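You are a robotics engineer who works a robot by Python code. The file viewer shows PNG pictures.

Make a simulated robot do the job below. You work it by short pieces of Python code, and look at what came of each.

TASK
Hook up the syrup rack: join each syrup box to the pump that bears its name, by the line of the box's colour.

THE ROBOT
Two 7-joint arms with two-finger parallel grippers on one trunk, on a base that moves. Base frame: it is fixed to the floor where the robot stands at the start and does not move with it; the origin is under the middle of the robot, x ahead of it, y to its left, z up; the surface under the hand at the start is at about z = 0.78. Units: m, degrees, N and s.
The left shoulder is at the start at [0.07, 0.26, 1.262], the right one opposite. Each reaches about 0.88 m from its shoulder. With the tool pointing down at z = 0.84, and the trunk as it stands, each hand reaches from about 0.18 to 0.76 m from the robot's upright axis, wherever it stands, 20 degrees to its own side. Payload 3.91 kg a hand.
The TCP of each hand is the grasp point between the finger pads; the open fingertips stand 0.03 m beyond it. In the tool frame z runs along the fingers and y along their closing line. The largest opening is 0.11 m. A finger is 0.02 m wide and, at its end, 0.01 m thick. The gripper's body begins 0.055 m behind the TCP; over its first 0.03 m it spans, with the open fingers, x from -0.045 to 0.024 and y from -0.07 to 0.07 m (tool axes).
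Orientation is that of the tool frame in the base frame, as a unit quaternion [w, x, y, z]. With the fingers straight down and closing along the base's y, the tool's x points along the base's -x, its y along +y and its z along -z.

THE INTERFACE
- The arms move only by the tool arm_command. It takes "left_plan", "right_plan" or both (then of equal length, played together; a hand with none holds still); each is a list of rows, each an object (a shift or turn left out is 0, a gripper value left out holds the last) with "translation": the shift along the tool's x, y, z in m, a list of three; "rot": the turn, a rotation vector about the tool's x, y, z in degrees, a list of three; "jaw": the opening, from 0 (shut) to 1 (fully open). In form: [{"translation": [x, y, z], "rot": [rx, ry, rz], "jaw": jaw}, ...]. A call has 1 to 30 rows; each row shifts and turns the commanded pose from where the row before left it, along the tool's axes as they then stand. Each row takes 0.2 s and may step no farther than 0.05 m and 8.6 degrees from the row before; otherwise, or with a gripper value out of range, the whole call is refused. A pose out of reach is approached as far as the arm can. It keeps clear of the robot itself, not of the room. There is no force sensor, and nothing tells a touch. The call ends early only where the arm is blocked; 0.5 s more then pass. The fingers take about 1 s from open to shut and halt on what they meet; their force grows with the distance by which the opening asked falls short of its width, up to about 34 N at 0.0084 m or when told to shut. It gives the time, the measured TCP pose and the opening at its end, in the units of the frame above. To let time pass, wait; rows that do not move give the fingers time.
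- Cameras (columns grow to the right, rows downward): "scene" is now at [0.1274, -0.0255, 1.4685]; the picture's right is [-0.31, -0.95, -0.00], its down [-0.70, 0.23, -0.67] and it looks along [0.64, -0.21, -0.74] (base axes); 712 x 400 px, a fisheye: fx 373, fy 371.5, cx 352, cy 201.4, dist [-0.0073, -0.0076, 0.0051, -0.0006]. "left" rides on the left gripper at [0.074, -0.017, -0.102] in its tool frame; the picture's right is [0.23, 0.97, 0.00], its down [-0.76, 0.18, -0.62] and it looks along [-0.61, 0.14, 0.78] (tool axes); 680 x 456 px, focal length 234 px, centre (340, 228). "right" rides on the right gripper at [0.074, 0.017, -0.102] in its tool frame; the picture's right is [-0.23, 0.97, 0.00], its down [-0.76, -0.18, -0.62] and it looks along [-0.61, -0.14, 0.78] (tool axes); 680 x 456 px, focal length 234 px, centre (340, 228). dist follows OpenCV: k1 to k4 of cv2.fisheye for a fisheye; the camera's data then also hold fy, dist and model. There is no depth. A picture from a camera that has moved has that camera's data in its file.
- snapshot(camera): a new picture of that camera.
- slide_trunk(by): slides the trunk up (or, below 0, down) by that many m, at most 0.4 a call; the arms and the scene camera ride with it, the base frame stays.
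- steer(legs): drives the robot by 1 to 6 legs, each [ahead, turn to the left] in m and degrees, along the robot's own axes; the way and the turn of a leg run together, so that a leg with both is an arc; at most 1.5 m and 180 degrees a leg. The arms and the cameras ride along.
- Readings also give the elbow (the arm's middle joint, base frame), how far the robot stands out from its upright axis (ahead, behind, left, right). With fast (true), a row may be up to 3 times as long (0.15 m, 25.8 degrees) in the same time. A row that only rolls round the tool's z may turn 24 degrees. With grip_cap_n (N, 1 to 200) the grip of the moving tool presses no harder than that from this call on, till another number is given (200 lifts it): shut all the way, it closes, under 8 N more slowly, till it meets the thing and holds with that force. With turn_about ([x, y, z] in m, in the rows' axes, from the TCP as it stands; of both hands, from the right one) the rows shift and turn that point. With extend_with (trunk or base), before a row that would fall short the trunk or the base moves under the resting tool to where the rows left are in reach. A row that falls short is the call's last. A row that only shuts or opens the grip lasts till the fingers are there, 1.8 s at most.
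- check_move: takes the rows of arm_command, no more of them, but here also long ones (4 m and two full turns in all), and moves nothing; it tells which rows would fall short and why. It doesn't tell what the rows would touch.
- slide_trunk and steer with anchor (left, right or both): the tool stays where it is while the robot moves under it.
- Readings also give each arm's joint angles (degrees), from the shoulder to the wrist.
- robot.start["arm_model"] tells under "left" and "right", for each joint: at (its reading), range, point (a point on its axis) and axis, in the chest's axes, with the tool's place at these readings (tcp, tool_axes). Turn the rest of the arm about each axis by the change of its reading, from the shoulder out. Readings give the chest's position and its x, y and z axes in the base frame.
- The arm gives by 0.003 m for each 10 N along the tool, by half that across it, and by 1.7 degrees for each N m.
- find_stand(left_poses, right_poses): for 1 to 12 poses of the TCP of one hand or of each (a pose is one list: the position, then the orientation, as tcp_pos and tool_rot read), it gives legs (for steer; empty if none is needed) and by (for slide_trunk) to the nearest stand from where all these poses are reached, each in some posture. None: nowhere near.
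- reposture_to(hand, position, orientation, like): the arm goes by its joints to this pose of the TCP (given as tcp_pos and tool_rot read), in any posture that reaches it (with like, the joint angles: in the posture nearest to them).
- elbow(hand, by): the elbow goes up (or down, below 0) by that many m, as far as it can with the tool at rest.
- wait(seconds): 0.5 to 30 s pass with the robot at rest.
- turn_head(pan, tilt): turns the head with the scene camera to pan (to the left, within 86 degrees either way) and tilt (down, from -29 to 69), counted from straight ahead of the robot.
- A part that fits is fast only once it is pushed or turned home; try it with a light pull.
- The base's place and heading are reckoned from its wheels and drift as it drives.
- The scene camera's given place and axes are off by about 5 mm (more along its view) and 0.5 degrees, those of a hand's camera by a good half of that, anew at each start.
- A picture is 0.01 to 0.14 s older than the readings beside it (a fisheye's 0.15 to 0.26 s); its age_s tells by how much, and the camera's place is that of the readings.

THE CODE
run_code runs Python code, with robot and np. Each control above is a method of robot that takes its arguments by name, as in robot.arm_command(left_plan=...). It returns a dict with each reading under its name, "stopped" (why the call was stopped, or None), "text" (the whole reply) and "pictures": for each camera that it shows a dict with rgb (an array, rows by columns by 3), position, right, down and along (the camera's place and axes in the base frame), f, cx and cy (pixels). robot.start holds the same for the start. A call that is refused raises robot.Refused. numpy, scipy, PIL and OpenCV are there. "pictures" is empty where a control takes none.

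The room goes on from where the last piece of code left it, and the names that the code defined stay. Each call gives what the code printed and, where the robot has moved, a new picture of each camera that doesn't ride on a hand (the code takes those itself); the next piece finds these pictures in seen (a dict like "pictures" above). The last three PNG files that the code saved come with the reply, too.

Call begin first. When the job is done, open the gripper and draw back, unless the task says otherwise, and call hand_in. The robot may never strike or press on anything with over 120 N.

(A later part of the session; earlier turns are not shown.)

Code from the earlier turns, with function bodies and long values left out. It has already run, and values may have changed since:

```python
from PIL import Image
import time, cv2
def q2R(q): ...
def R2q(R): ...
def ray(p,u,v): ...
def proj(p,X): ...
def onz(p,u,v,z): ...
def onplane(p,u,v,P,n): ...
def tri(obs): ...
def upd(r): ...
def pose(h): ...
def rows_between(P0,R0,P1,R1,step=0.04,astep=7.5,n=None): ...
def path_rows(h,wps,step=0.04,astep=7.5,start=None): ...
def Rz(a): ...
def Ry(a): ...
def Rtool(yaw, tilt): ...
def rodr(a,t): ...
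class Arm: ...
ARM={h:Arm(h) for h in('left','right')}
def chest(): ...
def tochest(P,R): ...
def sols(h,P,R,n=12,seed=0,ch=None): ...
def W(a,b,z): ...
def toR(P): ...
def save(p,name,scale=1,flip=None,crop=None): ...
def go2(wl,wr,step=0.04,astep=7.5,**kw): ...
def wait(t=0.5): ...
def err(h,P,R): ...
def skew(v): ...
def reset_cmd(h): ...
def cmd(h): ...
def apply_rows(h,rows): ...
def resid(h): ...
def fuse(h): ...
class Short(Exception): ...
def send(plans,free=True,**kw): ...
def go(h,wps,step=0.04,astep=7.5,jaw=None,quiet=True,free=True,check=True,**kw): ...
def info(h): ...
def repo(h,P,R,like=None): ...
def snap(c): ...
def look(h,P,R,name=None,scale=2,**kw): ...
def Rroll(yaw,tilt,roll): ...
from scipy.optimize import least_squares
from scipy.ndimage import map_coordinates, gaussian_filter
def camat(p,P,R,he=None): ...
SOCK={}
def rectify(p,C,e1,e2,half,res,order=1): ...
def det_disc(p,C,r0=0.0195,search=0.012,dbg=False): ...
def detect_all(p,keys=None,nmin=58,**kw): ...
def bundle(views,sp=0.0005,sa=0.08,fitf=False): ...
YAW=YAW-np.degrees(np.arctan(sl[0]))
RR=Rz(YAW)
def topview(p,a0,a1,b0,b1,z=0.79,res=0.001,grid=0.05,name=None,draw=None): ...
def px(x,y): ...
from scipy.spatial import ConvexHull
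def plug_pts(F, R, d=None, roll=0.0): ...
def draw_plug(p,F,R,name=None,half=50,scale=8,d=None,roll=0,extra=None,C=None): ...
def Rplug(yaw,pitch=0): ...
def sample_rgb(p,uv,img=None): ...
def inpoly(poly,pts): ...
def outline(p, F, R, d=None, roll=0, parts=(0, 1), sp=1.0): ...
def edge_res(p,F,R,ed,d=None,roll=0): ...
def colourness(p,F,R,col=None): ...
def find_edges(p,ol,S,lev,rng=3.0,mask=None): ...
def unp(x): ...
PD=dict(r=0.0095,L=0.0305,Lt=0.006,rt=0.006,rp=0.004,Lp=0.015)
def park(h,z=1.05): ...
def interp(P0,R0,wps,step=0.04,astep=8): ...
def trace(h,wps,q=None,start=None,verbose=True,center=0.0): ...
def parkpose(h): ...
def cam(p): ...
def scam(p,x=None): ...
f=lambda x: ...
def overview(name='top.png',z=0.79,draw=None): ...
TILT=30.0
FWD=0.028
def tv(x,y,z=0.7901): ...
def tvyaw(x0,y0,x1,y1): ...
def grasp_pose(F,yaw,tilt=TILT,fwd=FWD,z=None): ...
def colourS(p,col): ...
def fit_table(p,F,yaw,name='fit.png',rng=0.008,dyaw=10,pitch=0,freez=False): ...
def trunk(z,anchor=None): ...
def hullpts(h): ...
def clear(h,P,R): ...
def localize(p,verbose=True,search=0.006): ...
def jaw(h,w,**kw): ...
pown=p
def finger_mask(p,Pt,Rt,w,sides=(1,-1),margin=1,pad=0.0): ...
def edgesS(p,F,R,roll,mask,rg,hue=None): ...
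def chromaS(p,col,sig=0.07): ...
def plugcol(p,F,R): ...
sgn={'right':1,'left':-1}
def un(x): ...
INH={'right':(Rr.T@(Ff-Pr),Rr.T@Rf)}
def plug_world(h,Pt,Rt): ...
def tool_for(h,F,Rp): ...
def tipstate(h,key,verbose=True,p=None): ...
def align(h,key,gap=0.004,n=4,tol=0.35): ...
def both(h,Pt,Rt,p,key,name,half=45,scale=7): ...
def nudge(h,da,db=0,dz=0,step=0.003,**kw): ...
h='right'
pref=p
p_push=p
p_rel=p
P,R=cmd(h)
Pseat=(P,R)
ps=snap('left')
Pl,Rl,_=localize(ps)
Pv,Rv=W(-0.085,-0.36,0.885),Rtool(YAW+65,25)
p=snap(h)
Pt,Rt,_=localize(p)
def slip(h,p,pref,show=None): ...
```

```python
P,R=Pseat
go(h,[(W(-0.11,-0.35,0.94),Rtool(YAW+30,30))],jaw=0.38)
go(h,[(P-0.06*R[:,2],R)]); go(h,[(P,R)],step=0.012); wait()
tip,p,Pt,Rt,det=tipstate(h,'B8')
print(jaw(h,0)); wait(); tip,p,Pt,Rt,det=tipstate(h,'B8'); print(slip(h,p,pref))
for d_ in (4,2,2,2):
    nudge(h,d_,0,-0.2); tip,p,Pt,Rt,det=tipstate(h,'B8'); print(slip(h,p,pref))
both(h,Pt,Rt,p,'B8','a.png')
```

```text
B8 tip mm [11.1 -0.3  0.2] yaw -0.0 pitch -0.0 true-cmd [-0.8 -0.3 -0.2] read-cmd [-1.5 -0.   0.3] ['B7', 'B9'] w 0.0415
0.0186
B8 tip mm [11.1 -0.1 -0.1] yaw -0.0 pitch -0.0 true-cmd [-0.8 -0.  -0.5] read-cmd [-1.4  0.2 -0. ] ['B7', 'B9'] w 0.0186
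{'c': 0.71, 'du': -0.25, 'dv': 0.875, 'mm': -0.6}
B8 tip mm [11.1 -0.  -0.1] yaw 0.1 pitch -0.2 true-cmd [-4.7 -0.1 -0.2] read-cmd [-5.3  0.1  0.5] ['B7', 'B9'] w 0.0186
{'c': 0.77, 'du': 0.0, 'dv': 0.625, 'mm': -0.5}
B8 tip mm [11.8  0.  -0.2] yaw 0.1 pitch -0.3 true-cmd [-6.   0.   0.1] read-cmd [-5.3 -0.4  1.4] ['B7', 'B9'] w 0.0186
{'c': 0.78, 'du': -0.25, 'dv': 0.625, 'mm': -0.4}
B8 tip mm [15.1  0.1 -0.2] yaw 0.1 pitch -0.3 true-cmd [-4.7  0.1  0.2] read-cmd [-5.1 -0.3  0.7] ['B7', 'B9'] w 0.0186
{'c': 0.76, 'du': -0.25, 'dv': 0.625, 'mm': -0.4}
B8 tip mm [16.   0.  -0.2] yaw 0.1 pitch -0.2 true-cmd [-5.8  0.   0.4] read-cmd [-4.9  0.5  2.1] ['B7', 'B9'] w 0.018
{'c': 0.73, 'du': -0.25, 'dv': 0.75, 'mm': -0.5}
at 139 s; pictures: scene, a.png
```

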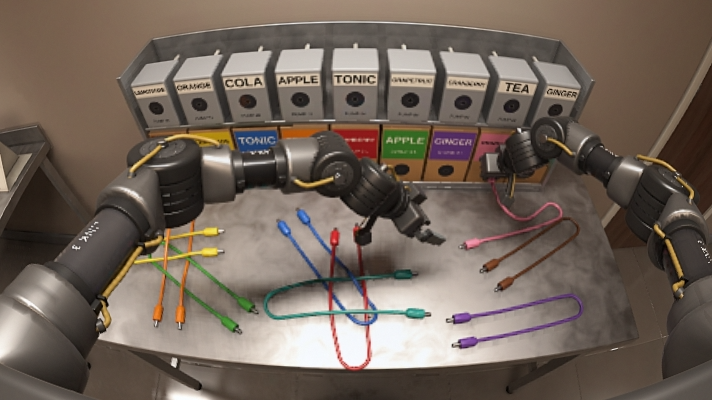

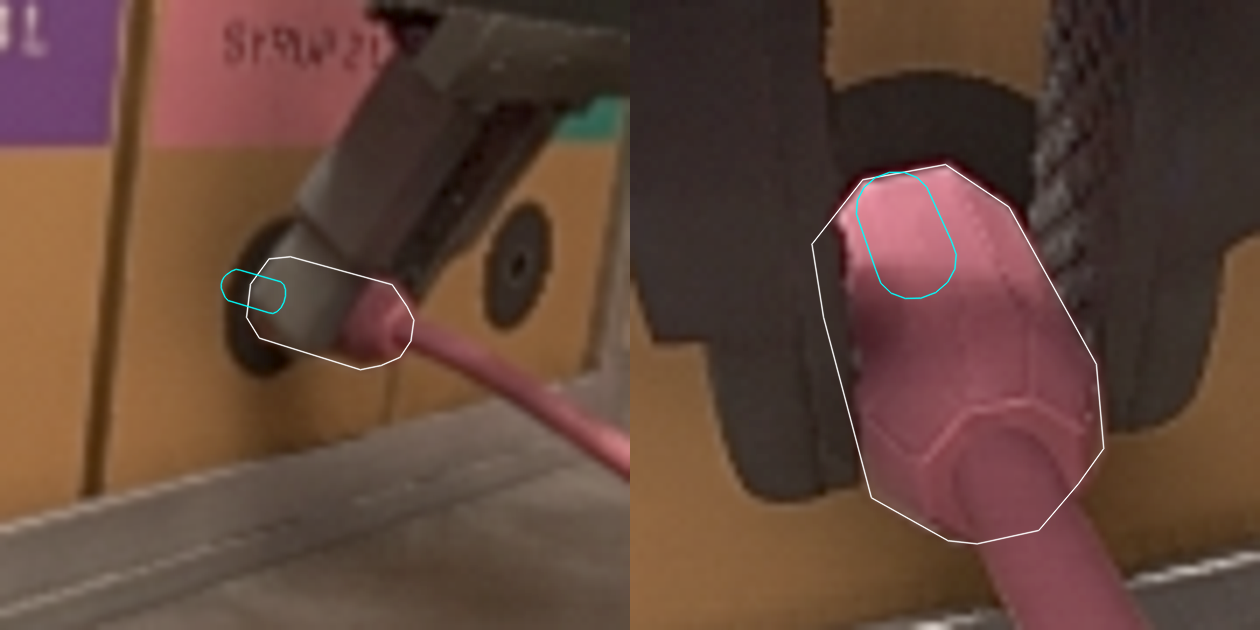

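```python
for d_ in (1.5,1.5):
    nudge(h,d_,0,0); tip,p,Pt,Rt,det=tipstate(h,'B8'); print(slip(h,p,pref))
for d_ in (-4,-4,-1.5,-1):
    nudge(h,d_,0,0); tip,p,Pt,Rt,det=tipstate(h,'B8'); print(slip(h,p,pref))
```

```text
B8 tip mm [16.   0.  -0.2] yaw 0.1 pitch -0.3 true-cmd [-7.3 -0.   0.4] read-cmd [-6.4  0.5  2.1] ['B7', 'B9'] w 0.018
{'c': 0.74, 'du': -0.25, 'dv': 0.75, 'mm': -0.5}
B8 tip mm [16.1  0.2 -0.2] yaw 0.2 pitch -0.4 true-cmd [-8.7  0.1  0.4] read-cmd [-7.8  0.5  2.2] ['B7', 'B9'] w 0.018
{'c': 0.75, 'du': 0.0, 'dv': 0.625, 'mm': -0.5}
B8 tip mm [16.1  0.1 -0.2] yaw 0.2 pitch -0.2 true-cmd [-4.8 -0.   0.3] read-cmd [-3.9  0.5  2. ] ['B7', 'B9'] w 0.018
{'c': 0.73, 'du': 0.0, 'dv': 0.75, 'mm': -0.6}
B8 tip mm [16.1  0.1 -0.2] yaw 0.1 pitch -0.0 true-cmd [-0.8  0.1  0.2] read-cmd [-0.   0.6  1.7] ['B7', 'B9'] w 0.018
{'c': 0.73, 'du': 0.0, 'dv': 0.625, 'mm': -0.5}
B8 tip mm [16.   0.  -0.2] yaw 0.1 pitch 0.1 true-cmd [ 0.6 -0.   0.1] read-cmd [1.3 0.7 1.6] ['B7', 'B9'] w 0.018
{'c': 0.68, 'du': 0.0, 'dv': 0.75, 'mm': -0.6}
B8 tip mm [16.   0.1 -0.2] yaw 0.1 pitch 0.2 true-cmd [1.6 0.  0.1] read-cmd [1.3 0.1 0.3] ['B7', 'B9'] w 0.018
{'c': 0.73, 'du': 0.0, 'dv': 0.625, 'mm': -0.5}
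at 145 s; pictures: scene
```

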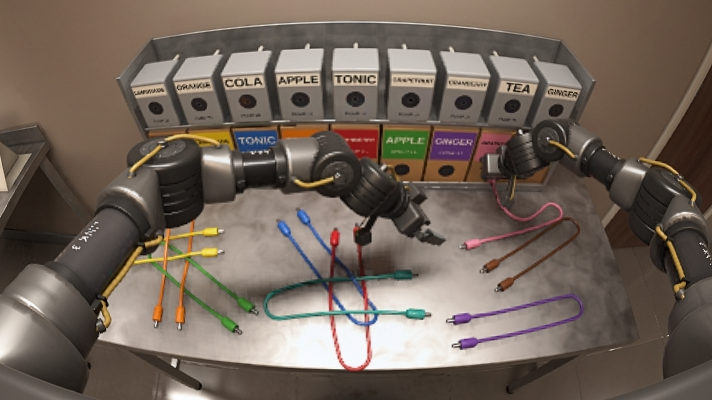

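```python
nudge(h,2); jaw(h,0.38); P,R=cmd(h)
go(h,[(P-0.05*R[:,2],R)],step=0.02); wait(); p=snap(h); Pt,Rt,_=localize(p)
ps=snap('left'); Pl,Rl,_=localize(ps)
Image.fromarray(np.hstack([draw_plug(c_,SOCK['B8'],RR,half=45,scale=7) for c_ in(camat(ps,Pl,Rl),camat(p,Pt,Rt))])).save('a.png')
go(h,[(W(-0.2,-0.36,1.0),R),parkpose(h)])
go('left',[(W(-0.25,0.02,0.98),Rtool(YAW-50,20)),(W(-0.27,0.06,0.90),Rtool(YAW-60,5))],jaw=1.0); wait(); info('left')
pm=snap('left'); topview(cam(pm),-0.46,-0.14,-0.16,0.22,res=0.00035,grid=0.05,name='b.png')
go('left',[(W(-0.25,0.2,0.98),Rtool(YAW-60,5)),(W(-0.20,0.44,0.90),Rtool(YAW-60,5))]); wait(); info('left')
pm=snap('left'); topview(cam(pm),-0.40,-0.06,0.24,0.62,res=0.00035,grid=0.05,name='c.png');
```

```text
loc {'B6': 57, 'B7': 72, 'B8': 55, 'B9': 72} true-cmd [-1.1 -0.4 -0.4] [0.02 0.07 0.03] res 0.09
loc {'B6': 72, 'B7': 50, 'B8': 52, 'B9': 56} true-cmd [ 0.3 -1.6 -0.8] [ 0.01  0.01 -0.01] res 0.16
left cmd [-0.2706  0.0601  0.8987] res [-0.6 -0.4 -1.5] [0.1 0.1 0. ] w 0.1099 J [80.2, 11.4, -103.5, 98.6, -71.6, -13.7, 114.9]
left cmd [-0.1998  0.439   0.9001] res [ 1.1 -1.7  0.4] [ 0.1 -0.1  0.3] w 0.1099 J [86.2, 50.9, -111.9, 81.7, -60.5, 3.4, 61.2]
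at 157 s; pictures: scene, a.png, b.png, c.png
```

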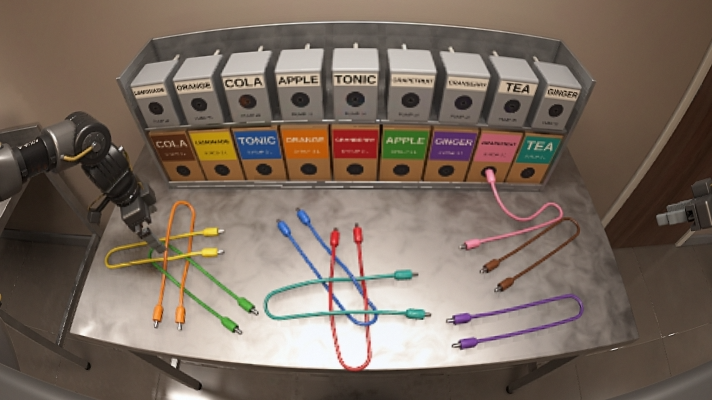

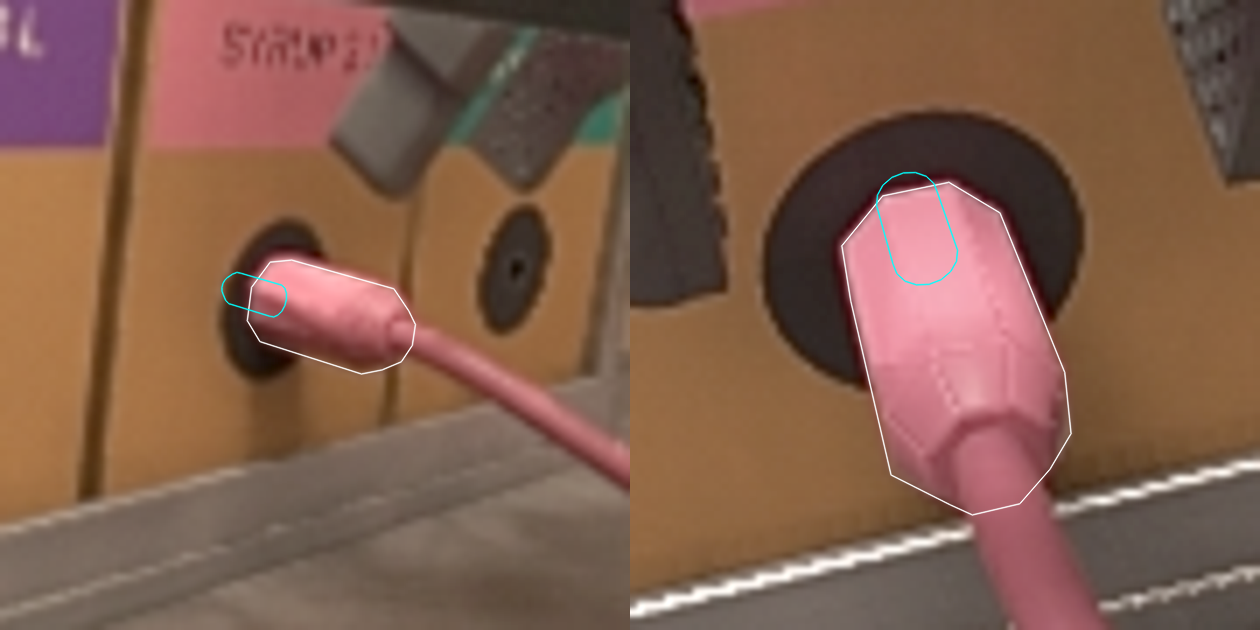

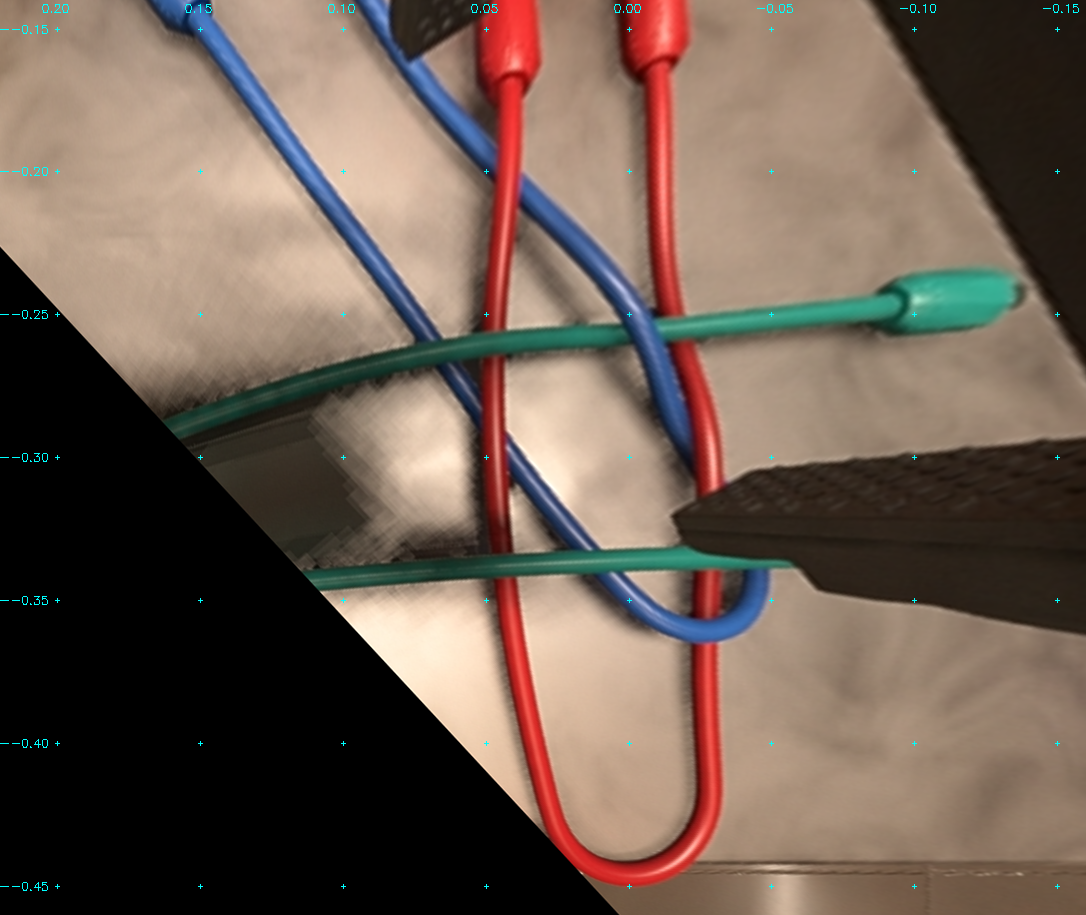

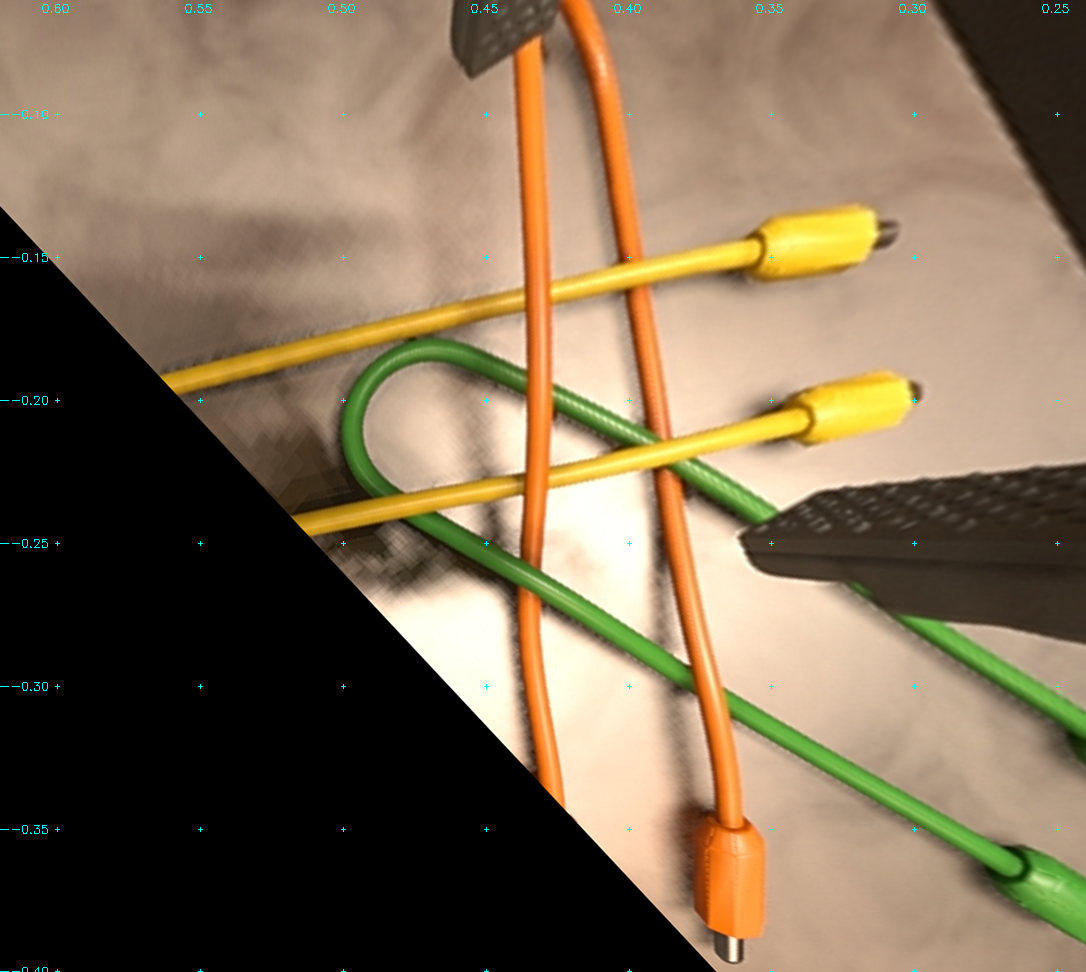

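```python
ZT=0.782; ZPL=0.7918; PD['Lp']=0.015
def tv(x,y,z=None): return W(0.02-y/1000,0.70-x/1000,ZPL if z is None else z)
def rgb_edges(p,ol,mask,rng=1.25,mincon=10):
    ol=[o for o in ol if not mask[int(round(o[4][1])),int(round(o[4][0]))]]
    if not ol: return []
    pts=np.array([o[4] for o in ol]); nr=np.array([o[5] for o in ol]); s_=np.arange(-rng-1.25,rng+1.26,0.25)
    pr=sample_rgb(p,pts[:,None]+s_[None,:,None]*nr[:,None]); g=np.linalg.norm(pr[:,6:]-pr[:,:-6],axis=2); sm=s_[3:-3]; out=[]
    for n,o in enumerate(ol):
        j=g[n].argmax()
        if g[n,j]<mincon or j==0 or j==len(sm)-1: continue
        w=np.clip(g[n]-0.8*g[n,j],0,None)*(np.abs(np.arange(len(sm))-j)<5); e=(w*sm).sum()/w.sum()
        out.append((o[0],o[1],o[2],o[3],pts[n]+e*nr[n],nr[n]))
    return out
LAT={'right':0.8,'left':0.0}
def fit_hand(h,p,F0,R0,name='hand.png',pri=(1.0,0.5,2.0,1.2,5,10),store=True):
    # F0,R0: expected plug pose in the tool frame
    q=camat(p,np.zeros(3),np.eye(3)); m=finger_mask(q,np.zeros(3),np.eye(3),p['w'],(sgn[h],))
    m2=finger_mask(q,np.zeros(3),np.eye(3),p['w'],(-sgn[h],),margin=1)
    un=lambda x:(F0+R0@x[:3]*1e-3,R0@Rplug(x[3],x[4])); col=plugcol(q,F0,R0); S=chromaS(q,col,0.05); x=np.zeros(6); pri=np.array(pri)
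    for rg in(4,3,2):
        ed=edgesS(q,*un(x),x[5],m,rg,S)
        x=least_squares(lambda x:np.r_[(edge_res(q,*un(x),ed,roll=x[5])+0.6)/0.8,x/pri],x,loss='soft_l1').x
    xa=x.copy()
    for it in range(3):
        ed=rgb_edges(q,outline(q,*un(x),roll=x[5],parts=(0,)),m)
        wt=np.array([0.4 if m2[int(round(e[4][1])),int(round(e[4][0]))] else 1 for e in ed])
        sol=least_squares(lambda x:np.r_[edge_res(q,*un(x),ed,roll=x[5])*wt/0.6,x/pri],x,loss='soft_l1'); x=sol.x
    F,R=un(x); tipd=R0.T@(F+PD['Lp']*R[:,0]-F0-PD['Lp']*R0[:,0])*1000
    print('inhand chroma',np.round(xa,1),'final',np.round(x,1),'tip',np.round(tipd,1),'n',len(ed),'res %.2f'%np.abs(sol.fun).mean())
    im=draw_plug(q,F,R,name,half=42,scale=8,roll=x[5])
    if store: INH[h]=(F,R)
    return im
def nominal(h,tilt=TILT,fwd=FWD,dz=0):
    P,R=grasp_pose(np.array([0,0,ZPL]),0,tilt,fwd); return R.T@(np.array([0,LAT[h]*1e-3,ZPL+dz])-P),R.T
print(nominal('right'),INH['right'])
ims=[fit_hand('right',x_,*nominal('right',dz=0.0011),name=None,store=False) for x_ in(pown,pref)]
f_,r_=nominal('right',dz=0.0011); print('used',r_.T@(INH['right'][0]-f_)*1000)
Image.fromarray(np.hstack(ims)).save('a.png')
```

```text
(array([-0.0127,  0.0008,  0.0341]), array([[-0.866,  0.   , -0.5  ],
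       [ 0.   ,  1.   ,  0.   ],
       [ 0.5  ,  0.   , -0.866]])) (array([-0.0141,  0.0008,  0.0328]), array([[-0.8661,  0.0015, -0.4998],
       [ 0.0014,  1.    ,  0.0004],
       [ 0.4998, -0.0003, -0.8661]]))
inhand chroma [ 3.2 -0.  -0.6  0.7  0.3  9.2] final [ 1.5 -0.2 -0.5  0.9  0.7 -0.1] tip [ 1.5  0.1 -0.4] n 72 res 0.28
inhand chroma [1.5 0.4 0.8 1.1 0.8 8. ] final [ 0.1 -0.1  0.2 -0.4 -0.1  0.1] tip [ 0.1 -0.2  0.1] n 67 res 0.30
used [0.6038 0.032  0.687 ]
at 157 s; pictures: a.png
```

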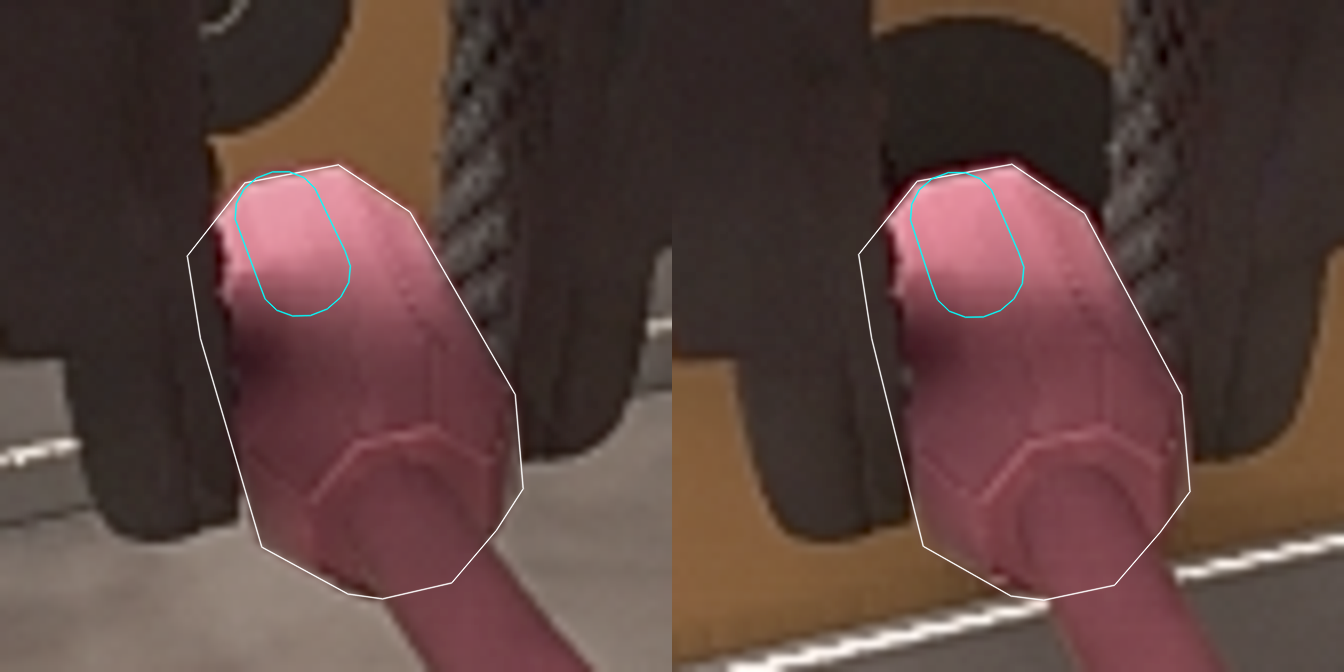

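```python
def safe(h,wps,amin=0.012):
    for P,R in interp(*cmd(h),wps,0.02,5):
        c=clear(h,P,R)
        if c[0]<amin or c[1]<0.02: print('too close',np.round(toR(P),3),c); raise Short()
def gos(h,wps,amin=0.012,**kw): safe(h,wps,amin); return go(h,wps,**kw)
def reach(h,wps,**kw):
    return robot.check_move(**{h+'_plan':path_rows(h,wps,9,999,start=cmd(h))})['text']
PK={}
def hover(h,F,yaw,tilt=TILT,via=None,up=0.16,w=0.42,**kw):
    Pg,Rg=grasp_pose(F,yaw,tilt)
    gos(h,(via or [])+([(Pg+[0,0,up],Rg)] if up else [])+[(Pg+[0,0,0.045],Rg)],jaw=w); wait(); info(h)
    p=snap(h); save(p,'v.png',1.5,True); PK[h]=dict(tilt=tilt)
    PK[h]['F'],PK[h]['yaw']=fit_table(cam(p),F,yaw,**kw)
def grab(h,refit=True,fwd=FWD,dz=0,lift=0.03):
    k=PK[h]; F,yw=k['F'],k['yaw']; Pg,Rg=grasp_pose(F,yw,k['tilt'],fwd)
    if refit:
        gos(h,[(Pg+[0,0,0.025],Rg)],step=0.015); wait(); p=snap(h); F,yw=fit_table(cam(p),F,yw,rng=0.003,dyaw=2.5,name=None); Pg,Rg=grasp_pose(F,yw,k['tilt'],fwd)
    Pg=Pg+[0,0,dz]
    gos(h,[(Pg,Rg)],step=0.008); wait(); info(h)
    w=jaw(h,0); print('width',w)
    go(h,[(Pg+[0,0,lift],Rg)],step=0.01); wait(); p=snap(h); k['p']=p; k['Pg']=(Pg,Rg); k['nom']=nominal(h,k['tilt'],fwd,-dz)
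    fit_hand(h,p,*k['nom']); return p
gos('left',[(W(-0.24,0.48,1.03),Rtool(YAW-40,20)),parkpose('left')])
hover('right',tv(1018,302),tvyaw(1051,288,1003,313))
```

```text
right cmd [-0.2688 -0.3422  0.8602] res [0.6 1.8 0.9] [ 0.1  0.  -0.1] w 0.0462 J [72.2, 50.8, -100.2, 83.3, -62.1, 21.6, 5.3]
plug [-0.284  -0.3165  0.7905] yaw 118.1 pitch -2.6 roll -3 moved [-2.   1.5 -1.3] res 0.39 n 120
at 164 s; pictures: scene, v.png, fit.png
```

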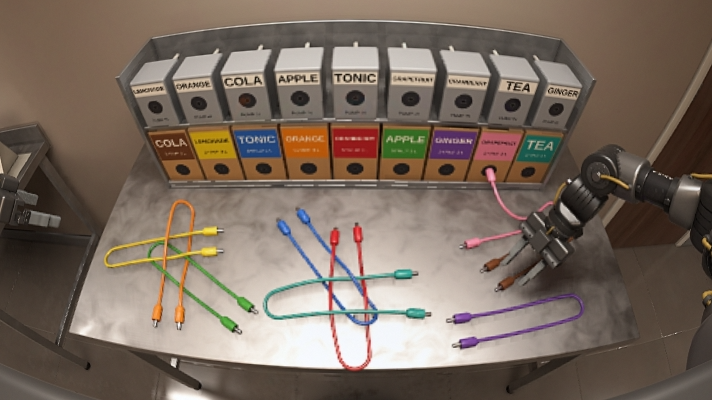

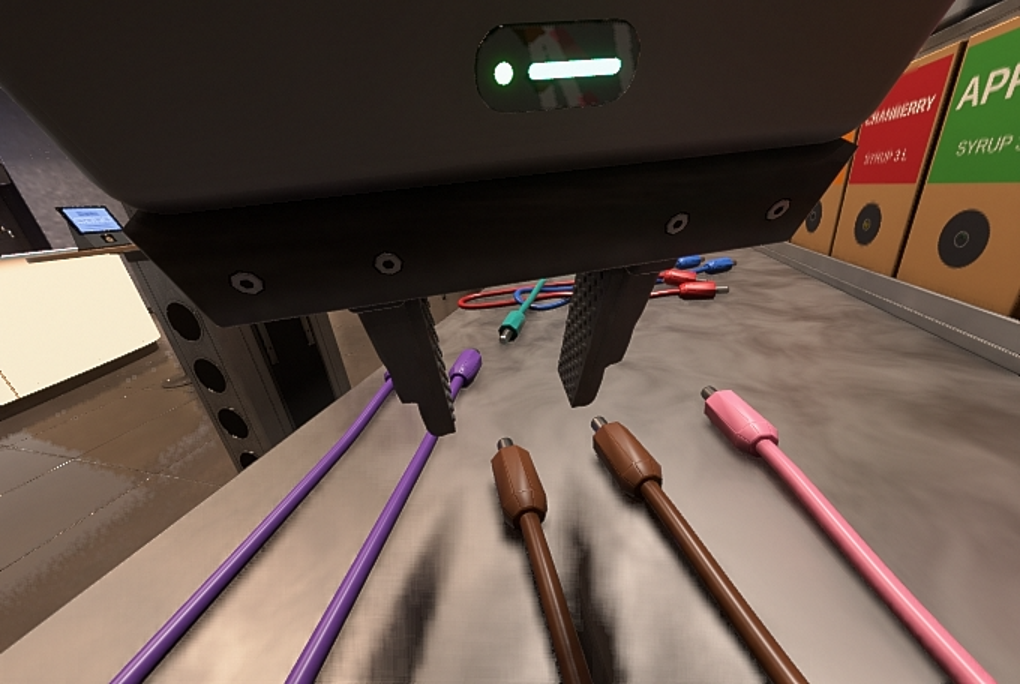

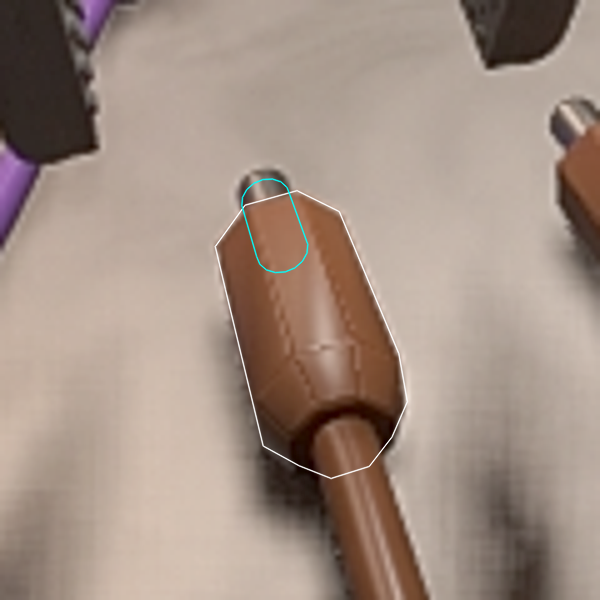

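```python
import inspect
def fit_table(p,F,yaw,name='fit.png',rng=0.008,dyaw=10,pitch=0,freez=False,z=None):
    F=np.array(F); F[2]=ZPL if z is None else z
    R=Rplug(yaw,pitch); S,lev=colourness(p,F,R); M=np.clip(gaussian_filter(S,1)/lev,0,0.6)
    xs=np.linspace(-0.032,-0.002,7); best=None
    ins=np.array([[x,y,0] for x in xs for y in(-0.006,0,0.006)]); outs=np.array([[x,y,0] for x in xs for y in(-0.014,0.014)]+[[0.022,y,0] for y in(-.006,0,.006)]*2+[[-0.052,y,0] for y in(-.009,.009)]*2)
    for dyw in np.arange(-dyaw,dyaw+.1,2.5):
        R=Rplug(yaw+dyw,pitch); g=np.arange(-rng,rng+1e-6,0.001); D=np.stack(np.meshgrid(g,g,[0]),-1).reshape(-1,3)
        def sm(pts):
            uv=proj(p,(F+D[:,None]+(pts@R.T)[None]).reshape(-1,3)); return map_coordinates(M,[uv[:,1],uv[:,0]],order=1).reshape(len(D),-1).mean(1)
        sc=sm(ins)-sm(outs); k=sc.argmax()
        if best is None or sc[k]>best[0]: best=(sc[k],F+D[k],yaw+dyw)
    F0,y0=best[1:]; x=np.array([0,0,0,0,pitch,0.,0])
    un=lambda x:(F0+x[:3]*1e-3,Rplug(y0+x[3],x[4]))
    for rg in (5,4,3,2,1.5):
        ed=find_edges(p,outline(p,*un(x),roll=x[5],parts=(0,)),*colourness(p,*un(x)),rg)
        sol=least_squares(lambda x:np.r_[edge_res(p,*un(x),ed,roll=x[5])+x[6],x[6]*3,x[2]*(0.3 if freez else 30),(x[4]-pitch)*(0.2 if freez else 1),x[5]*0.1],x,loss='soft_l1',f_scale=0.5); x=sol.x
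    Ff,Rf=un(x); im=draw_plug(p,Ff,Rf,name,half=60,scale=5,roll=x[5])
    print('plug',np.round(toR(Ff),4),'yaw %.1f pitch %.1f roll %.0f'%(y0+x[3]-YAW,x[4],x[5]),'moved',np.round(RR.T@(Ff-F)*1000,1),'res %.2f n %d'%(np.abs(sol.fun).mean(),len(ed)))
    return Ff,y0+x[3]
h='right'
Pd,Rd=grasp_pose(W(-0.19,0.23,ZPL),YAW+28)
wps=[(W(-0.27,-0.32,0.98),Rtool(YAW+110,30)),(W(-0.25,-0.05,1.0),Rtool(YAW+70,30)),(Pd+[0,0,0.12],Rd),(Pd+[0,0,0.002],Rd)]
print(reach(h,wps))
p=grab(h)
```

```text
right hand would fall short: row 4 (row 4: the arm would meet the robot's body; short by 0.074 m and 0.0 degrees; the last pose is in reach with the trunk moved by -0.1 m; with extend_with the robot looks for a place from which the rows are in reach)
plug [-0.2843 -0.3176  0.7918] yaw 118.7 pitch -0.2 roll 0 moved [-0.3 -1.2 -0. ] res 0.20 n 111
right cmd [-0.2708 -0.3422  0.8148] res [ 0.3 -0.2 -0.7] [ 0.1 -0.  -0.1] w 0.0462 J [67.7, 47.4, -101.7, 76.5, -58.7, 21.9, 0.7]
width 0.0183
inhand chroma [ 0.9 -0.1 -0.7  0.6 -1.6  6.2] final [ 0.9 -0.1 -1.   0.5 -0.6  0.6] tip [ 0.9  0.1 -1.1] n 68 res 0.32
at 169 s; pictures: scene, hand.png
```

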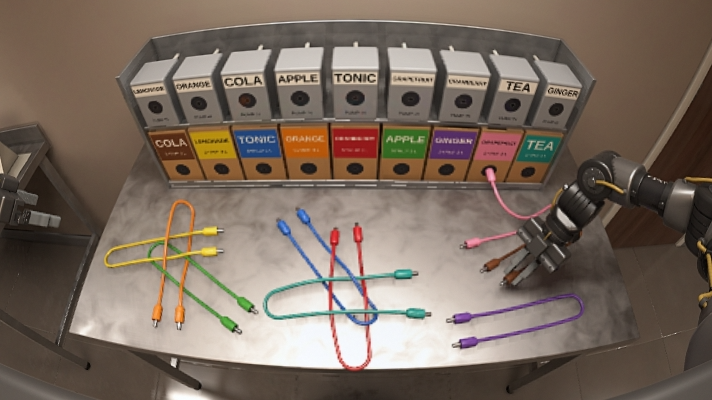

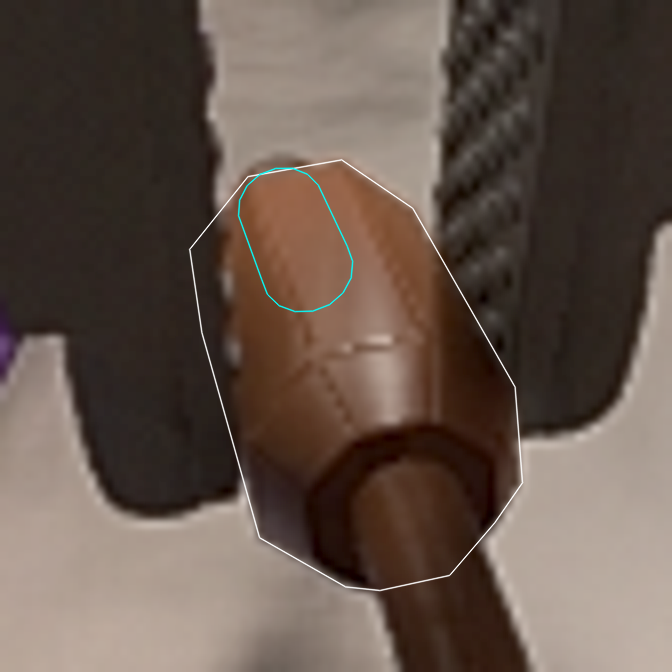

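```python
for a,b,y in [(-0.19,0.23,50),(-0.2,0.22,65),(-0.22,0.20,45),(-0.22,0.20,60),(-0.23,0.19,80),(-0.2,-0.07,0),(-0.18,-0.08,20)]:
    Pd,Rd=grasp_pose(W(a,b,ZPL),YAW+y)
    wps=[(W(-0.27,-0.32,0.98),Rtool(YAW+110,30)),(W(-0.25,-0.1,1.0),Rtool(YAW+70,30)),(Pd+[0,0,0.12],Rd),(Pd+[0,0,0.002],Rd)]
    print(a,b,y,'R:',reach('right',wps)[:110]); print('    L:',reach('left',[(W(-0.2,0.35,1.0),Rtool(YAW,30)),(Pd+[0,0,0.12],Rd),(Pd,Rd)])[:150])
```

```text
-0.19 0.23 50 R: every row is in reach
    L: left hand would fall short: row 2, 3 (row 2: joint 5, 7 at its end (1 is at the shoulder); short by 0.112 m and 36.0 degrees; another posture of the a
-0.2 0.22 65 R: every row is in reach
    L: left hand would fall short: row 2, 3 (row 2: joint 5, 7 at its end (1 is at the shoulder); short by 0.131 m and 51.0 degrees; another posture of the a
-0.22 0.2 45 R: every row is in reach
    L: left hand would fall short: row 2, 3 (row 2: joint 7 at its end (1 is at the shoulder); short by 0.138 m and 33.0 degrees; another posture of the arm 
-0.22 0.2 60 R: every row is in reach
    L: left hand would fall short: row 2, 3 (row 2: joint 7 at its end (1 is at the shoulder); short by 0.149 m and 48.0 degrees; another posture of the arm 
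-0.23 0.19 80 R: every row is in reach
    L: left hand would fall short: row 2, 3 (row 2: joint 7 at its end (1 is at the shoulder); short by 0.167 m and 66.0 degrees; another posture of the arm 
-0.2 -0.07 0 R: right hand would fall short: row 3, 4 (row 3: joint 5, 7 at its end (1 is at the shoulder); short by 0.013 m a
    L: left hand would fall short: row 2, 3 (row 2: joint 5, 7 at its end (1 is at the shoulder); short by 0.274 m and 0.0 degrees; another posture of the ar
-0.18 -0.08 20 R: every row is in reach
    L: left hand would fall short: row 2, 3 (row 2: joint 5, 7 at its end (1 is at the shoulder); short by 0.332 m and 15.0 degrees; another posture of the a
at 169 s; pictures: scene
```

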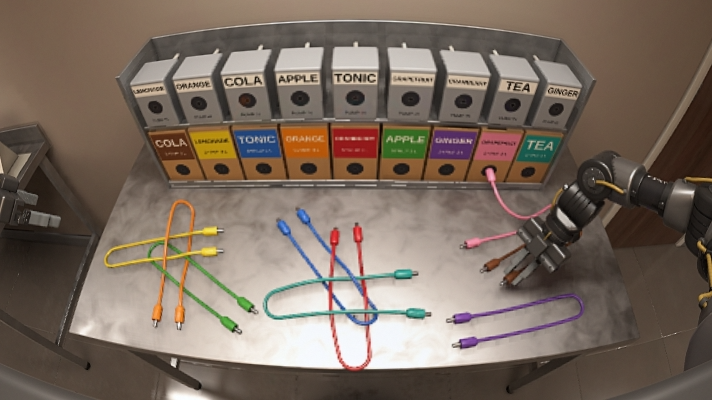

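```python
CH0=np.array([0.1311,-0.0572]); HEAD=-6.55
def chs(z): return np.r_[CH0,z,HEAD]
def toch(P,R,z): return Rz(HEAD).T@(np.array(P)-np.r_[CH0,z]),Rz(HEAD).T@R
def track(h,q,poses,z):
    A=ARM[h]; qs=[]
    for P,R in poses:
        qn,e=A.ik(*toch(P,R,z),q,it=22,center=0.25)
        if e>1.5e-3 or np.abs(qn-q).max()>45: return None
        q=qn; qs.append(q)
    return np.array(qs)
def options(h,P,R,then=None,zs=(1.29,1.36,1.42),n=14):
    for z in zs:
        for q in sols(h,P,R,n=n,ch=chs(z)):
            m=ARM[h].margin(q).min(); s_=''
            if then:
                qs=track(h,q,interp(P,R,then),z); s_='path FAIL' if qs is None else 'path ok margin %.0f end %s'%(min(ARM[h].margin(x).min() for x in qs),np.round(qs[-1]))
            print(z,np.round(q),'m %.0f'%m,s_)
def prepose(key,gap=0.08): return SOCK[key]-(FWD+gap)*RR[:,0]+[0,0,0.023],Rtool(YAW,TILT)
for a,b,y in [(-0.22,0.20,45),(-0.22,0.20,30)]:
    Pd,Rd=grasp_pose(W(a,b,ZPL),YAW+y); print(a,b,y)
    options('left',Pd,Rd,[(Pd+[0,0,0.15],Rd),(W(-0.2,0.44,1.0),Rtool(YAW,30)),prepose('B1'),prepose('B1',0)])
```

```text
-0.22 0.2 45
1.29 [  23.   18.  -52.   99.   -4. -101.   95.] m 14 path FAIL
1.29 [  25.   19.  -58.   99.    9. -101.   88.] m 14 path FAIL
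1.29 [  29.   20.  -67.   98.   27. -102.   78.] m 13 path FAIL
1.29 [  78.    5. -127.   92.  -76.  -34. -129.] m 8 path FAIL
1.36 [ 24.  17. -64.  87.  21. -90.  83.] m 25 path ok margin 1 end [ 43.   3.  35.  45.   8. -58. -43.]
1.36 [ 24.  18. -60.  87.   2. -90.  98.] m 25 path ok margin 1 end [ 43.   4.  34.  45.   6. -58. -40.]
1.36 [  66.    7. -121.   78.  -71.  -42. -144.] m 13 path FAIL
1.36 [ 12. -11. -28.  76.  79. -57.  -6.] m 5 path FAIL
1.42 [ 23.  14. -63.  74.  15. -79.  89.] m 36 path ok margin 10 end [ 49.  13.  23.  13.  -6. -36. -23.]
1.42 [ 21.  12. -62.  73.  26. -78.  77.] m 35 path ok margin 10 end [ 49.  13.  25.  14.  -4. -37. -25.]
1.42 [ 16.   4. -52.  68.  51. -71.  46.] m 27 path ok margin 9 end [ 49.  12.  27.  15.  -3. -37. -28.]
1.42 [  60.    4. -124.   66.  -59.  -42. -154.] m 18 path FAIL
-0.22 0.2 30
1.29 [ 21.  23. -54. 104.   7. -94.  75.] m 21 path FAIL
1.29 [ 19.  20. -45. 104. -17. -94.  90.] m 21 path FAIL
1.29 [ 25.  23. -65. 103.  33. -95.  59.] m 20 path FAIL
1.29 [  77.   11. -126.   99.  -71.  -44. -145.] m 13 path FAIL
1.29 [  9. -22. -11.  97.  82. -51. -49.] m 1 path FAIL
1.36 [ 20.  21. -60.  92.  15. -83.  73.] m 32 path ok margin 8 end [ 44.   3.  36.  45.  10. -57. -45.]
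1.36 [ 23.  23. -59.  92.  -8. -83.  94.] m 32 path ok margin 8 end [ 43.   4.  34.  45.   6. -58. -40.]
1.36 [ 15.  11. -53.  87.  59. -76.  23.] m 25 path ok margin 7 end [ 44.   3.  38.  45.  12. -57. -48.]
1.36 [  69.   10. -127.   87.  -60.  -47. -158.] m 14 path FAIL
1.42 [ 23.  20. -65.  80.   3. -73.  90.] m 42 path ok margin 11 end [ 49.  14.  21.  13.  -7. -36. -22.]
1.42 [ 18.  17. -60.  79.  19. -72.  69.] m 40 path ok margin 12 end [ 49.  13.  25.  14.  -4. -37. -26.]
1.42 [ 11.   7. -45.  76.  41. -65.  34.] m 30 path ok margin 13 end [ 49.  12.  29.  15.  -1. -37. -31.]
1.42 [  64.    6. -134.   75.  -47.  -43. -164.] m 8 path FAIL
at 169 s; pictures: none, as the robot has not moved
```

```python
Pd,Rd=grasp_pose(W(-0.205,0.215,ZPL),YAW+47)
wps=[(W(-0.27,-0.32,0.98),Rtool(YAW+110,30)),(W(-0.25,-0.1,1.0),Rtool(YAW+70,30))]
gos(h,wps,step=0.025); save(snap('scene'),'a.png',2)
gos(h,[(Pd+[0,0,0.12],Rd)],step=0.025); wait(); info(h); save(snap('scene'),'b.png',2)
print(reach(h,[(Pd+[0,0,0.002],Rd)]))
```

```text
right cmd [-0.2247  0.1944  0.9353] res [-1.6 -0.4  1. ] [-0.1  0.2 -0. ] w 0.0183 J [72.0, -13.6, -90.4, 70.9, -59.7, -33.7, 115.5]
every row is in reach
at 177 s; pictures: scene, a.png, b.png
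```

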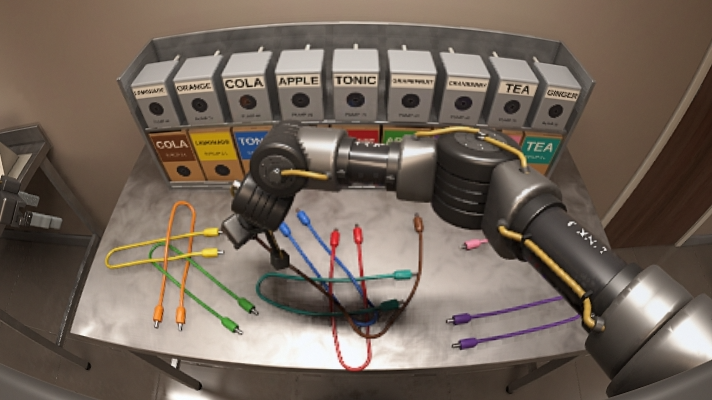

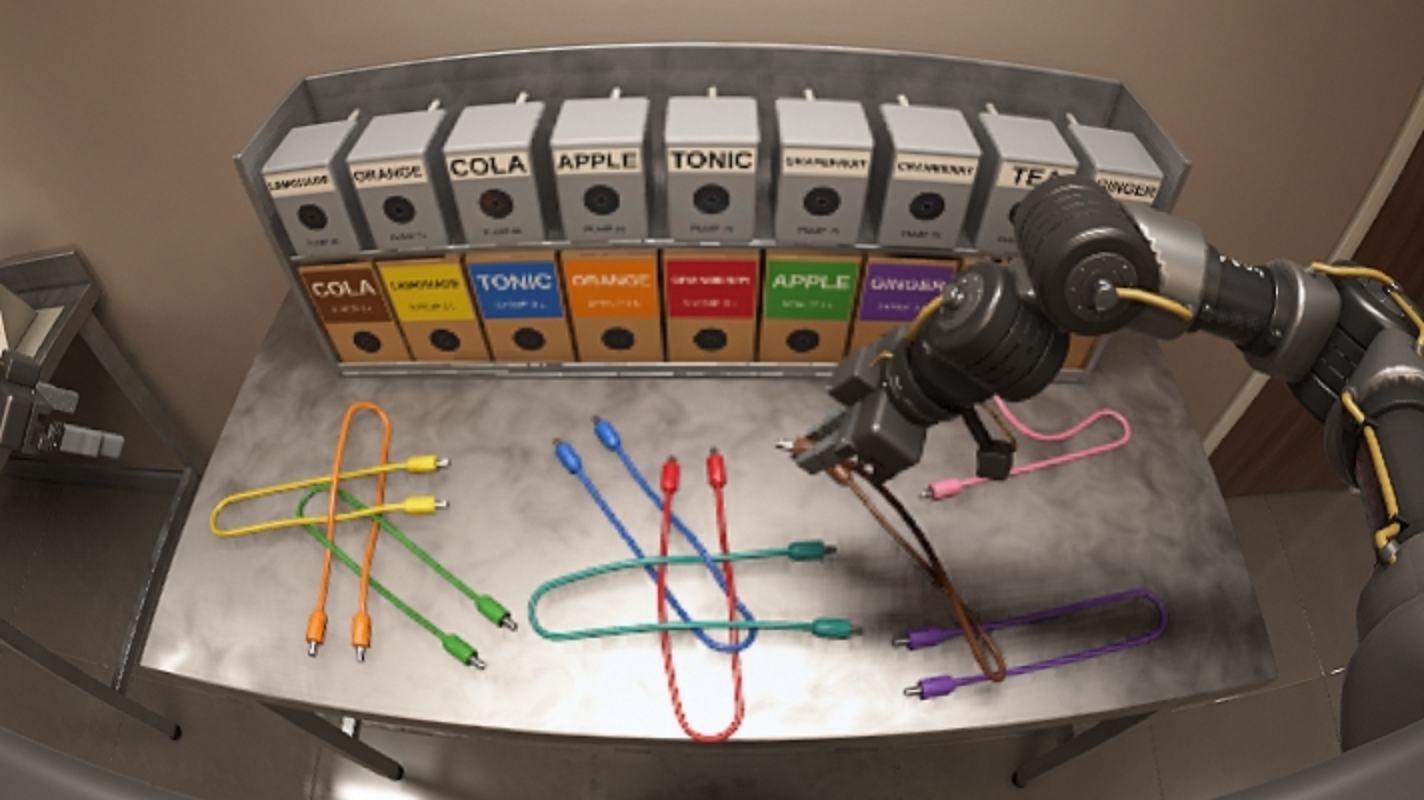

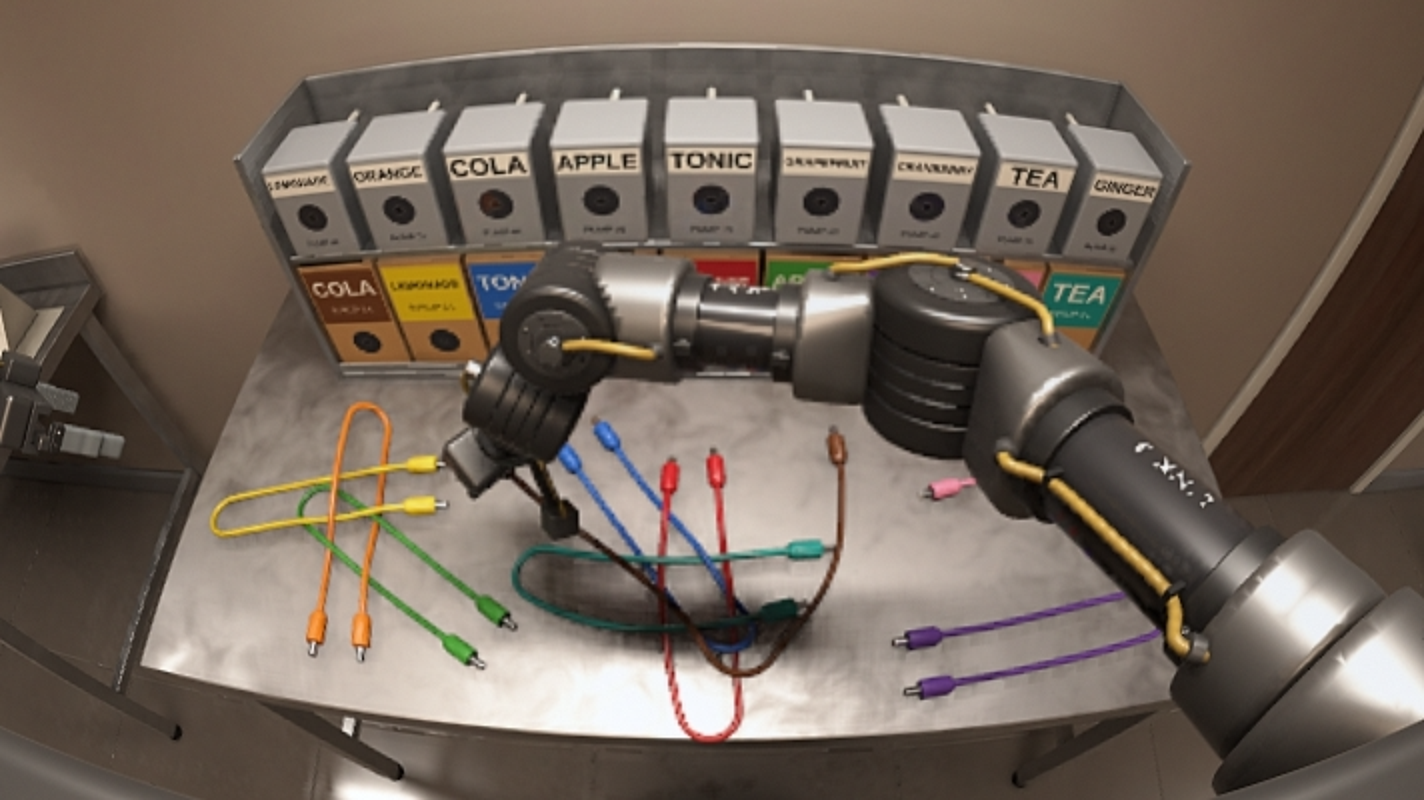

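```python
def put(h,Pd,Rd,w=0.42):
    gos(h,[(Pd+[0,0,0.02],Rd)],step=0.02); gos(h,[(Pd+[0,0,0.0015],Rd)],step=0.008); wait(); jaw(h,w)
    go(h,[(Pd+[0,0,0.06],Rd)],step=0.02); wait(); p=snap(h); save(p,'v.png',1.5,True); return p
p=put(h,Pd,Rd)
gos(h,[(Pd+[0,0,0.15],Rd),(W(-0.25,-0.2,1.02),Rtool(YAW+50,30)),parkpose(h)])
trunk(1.39); overview();
```

```text
chest [0.1294, -0.0579, 1.3907]
at 189 s; pictures: scene, v.png, top.png
```

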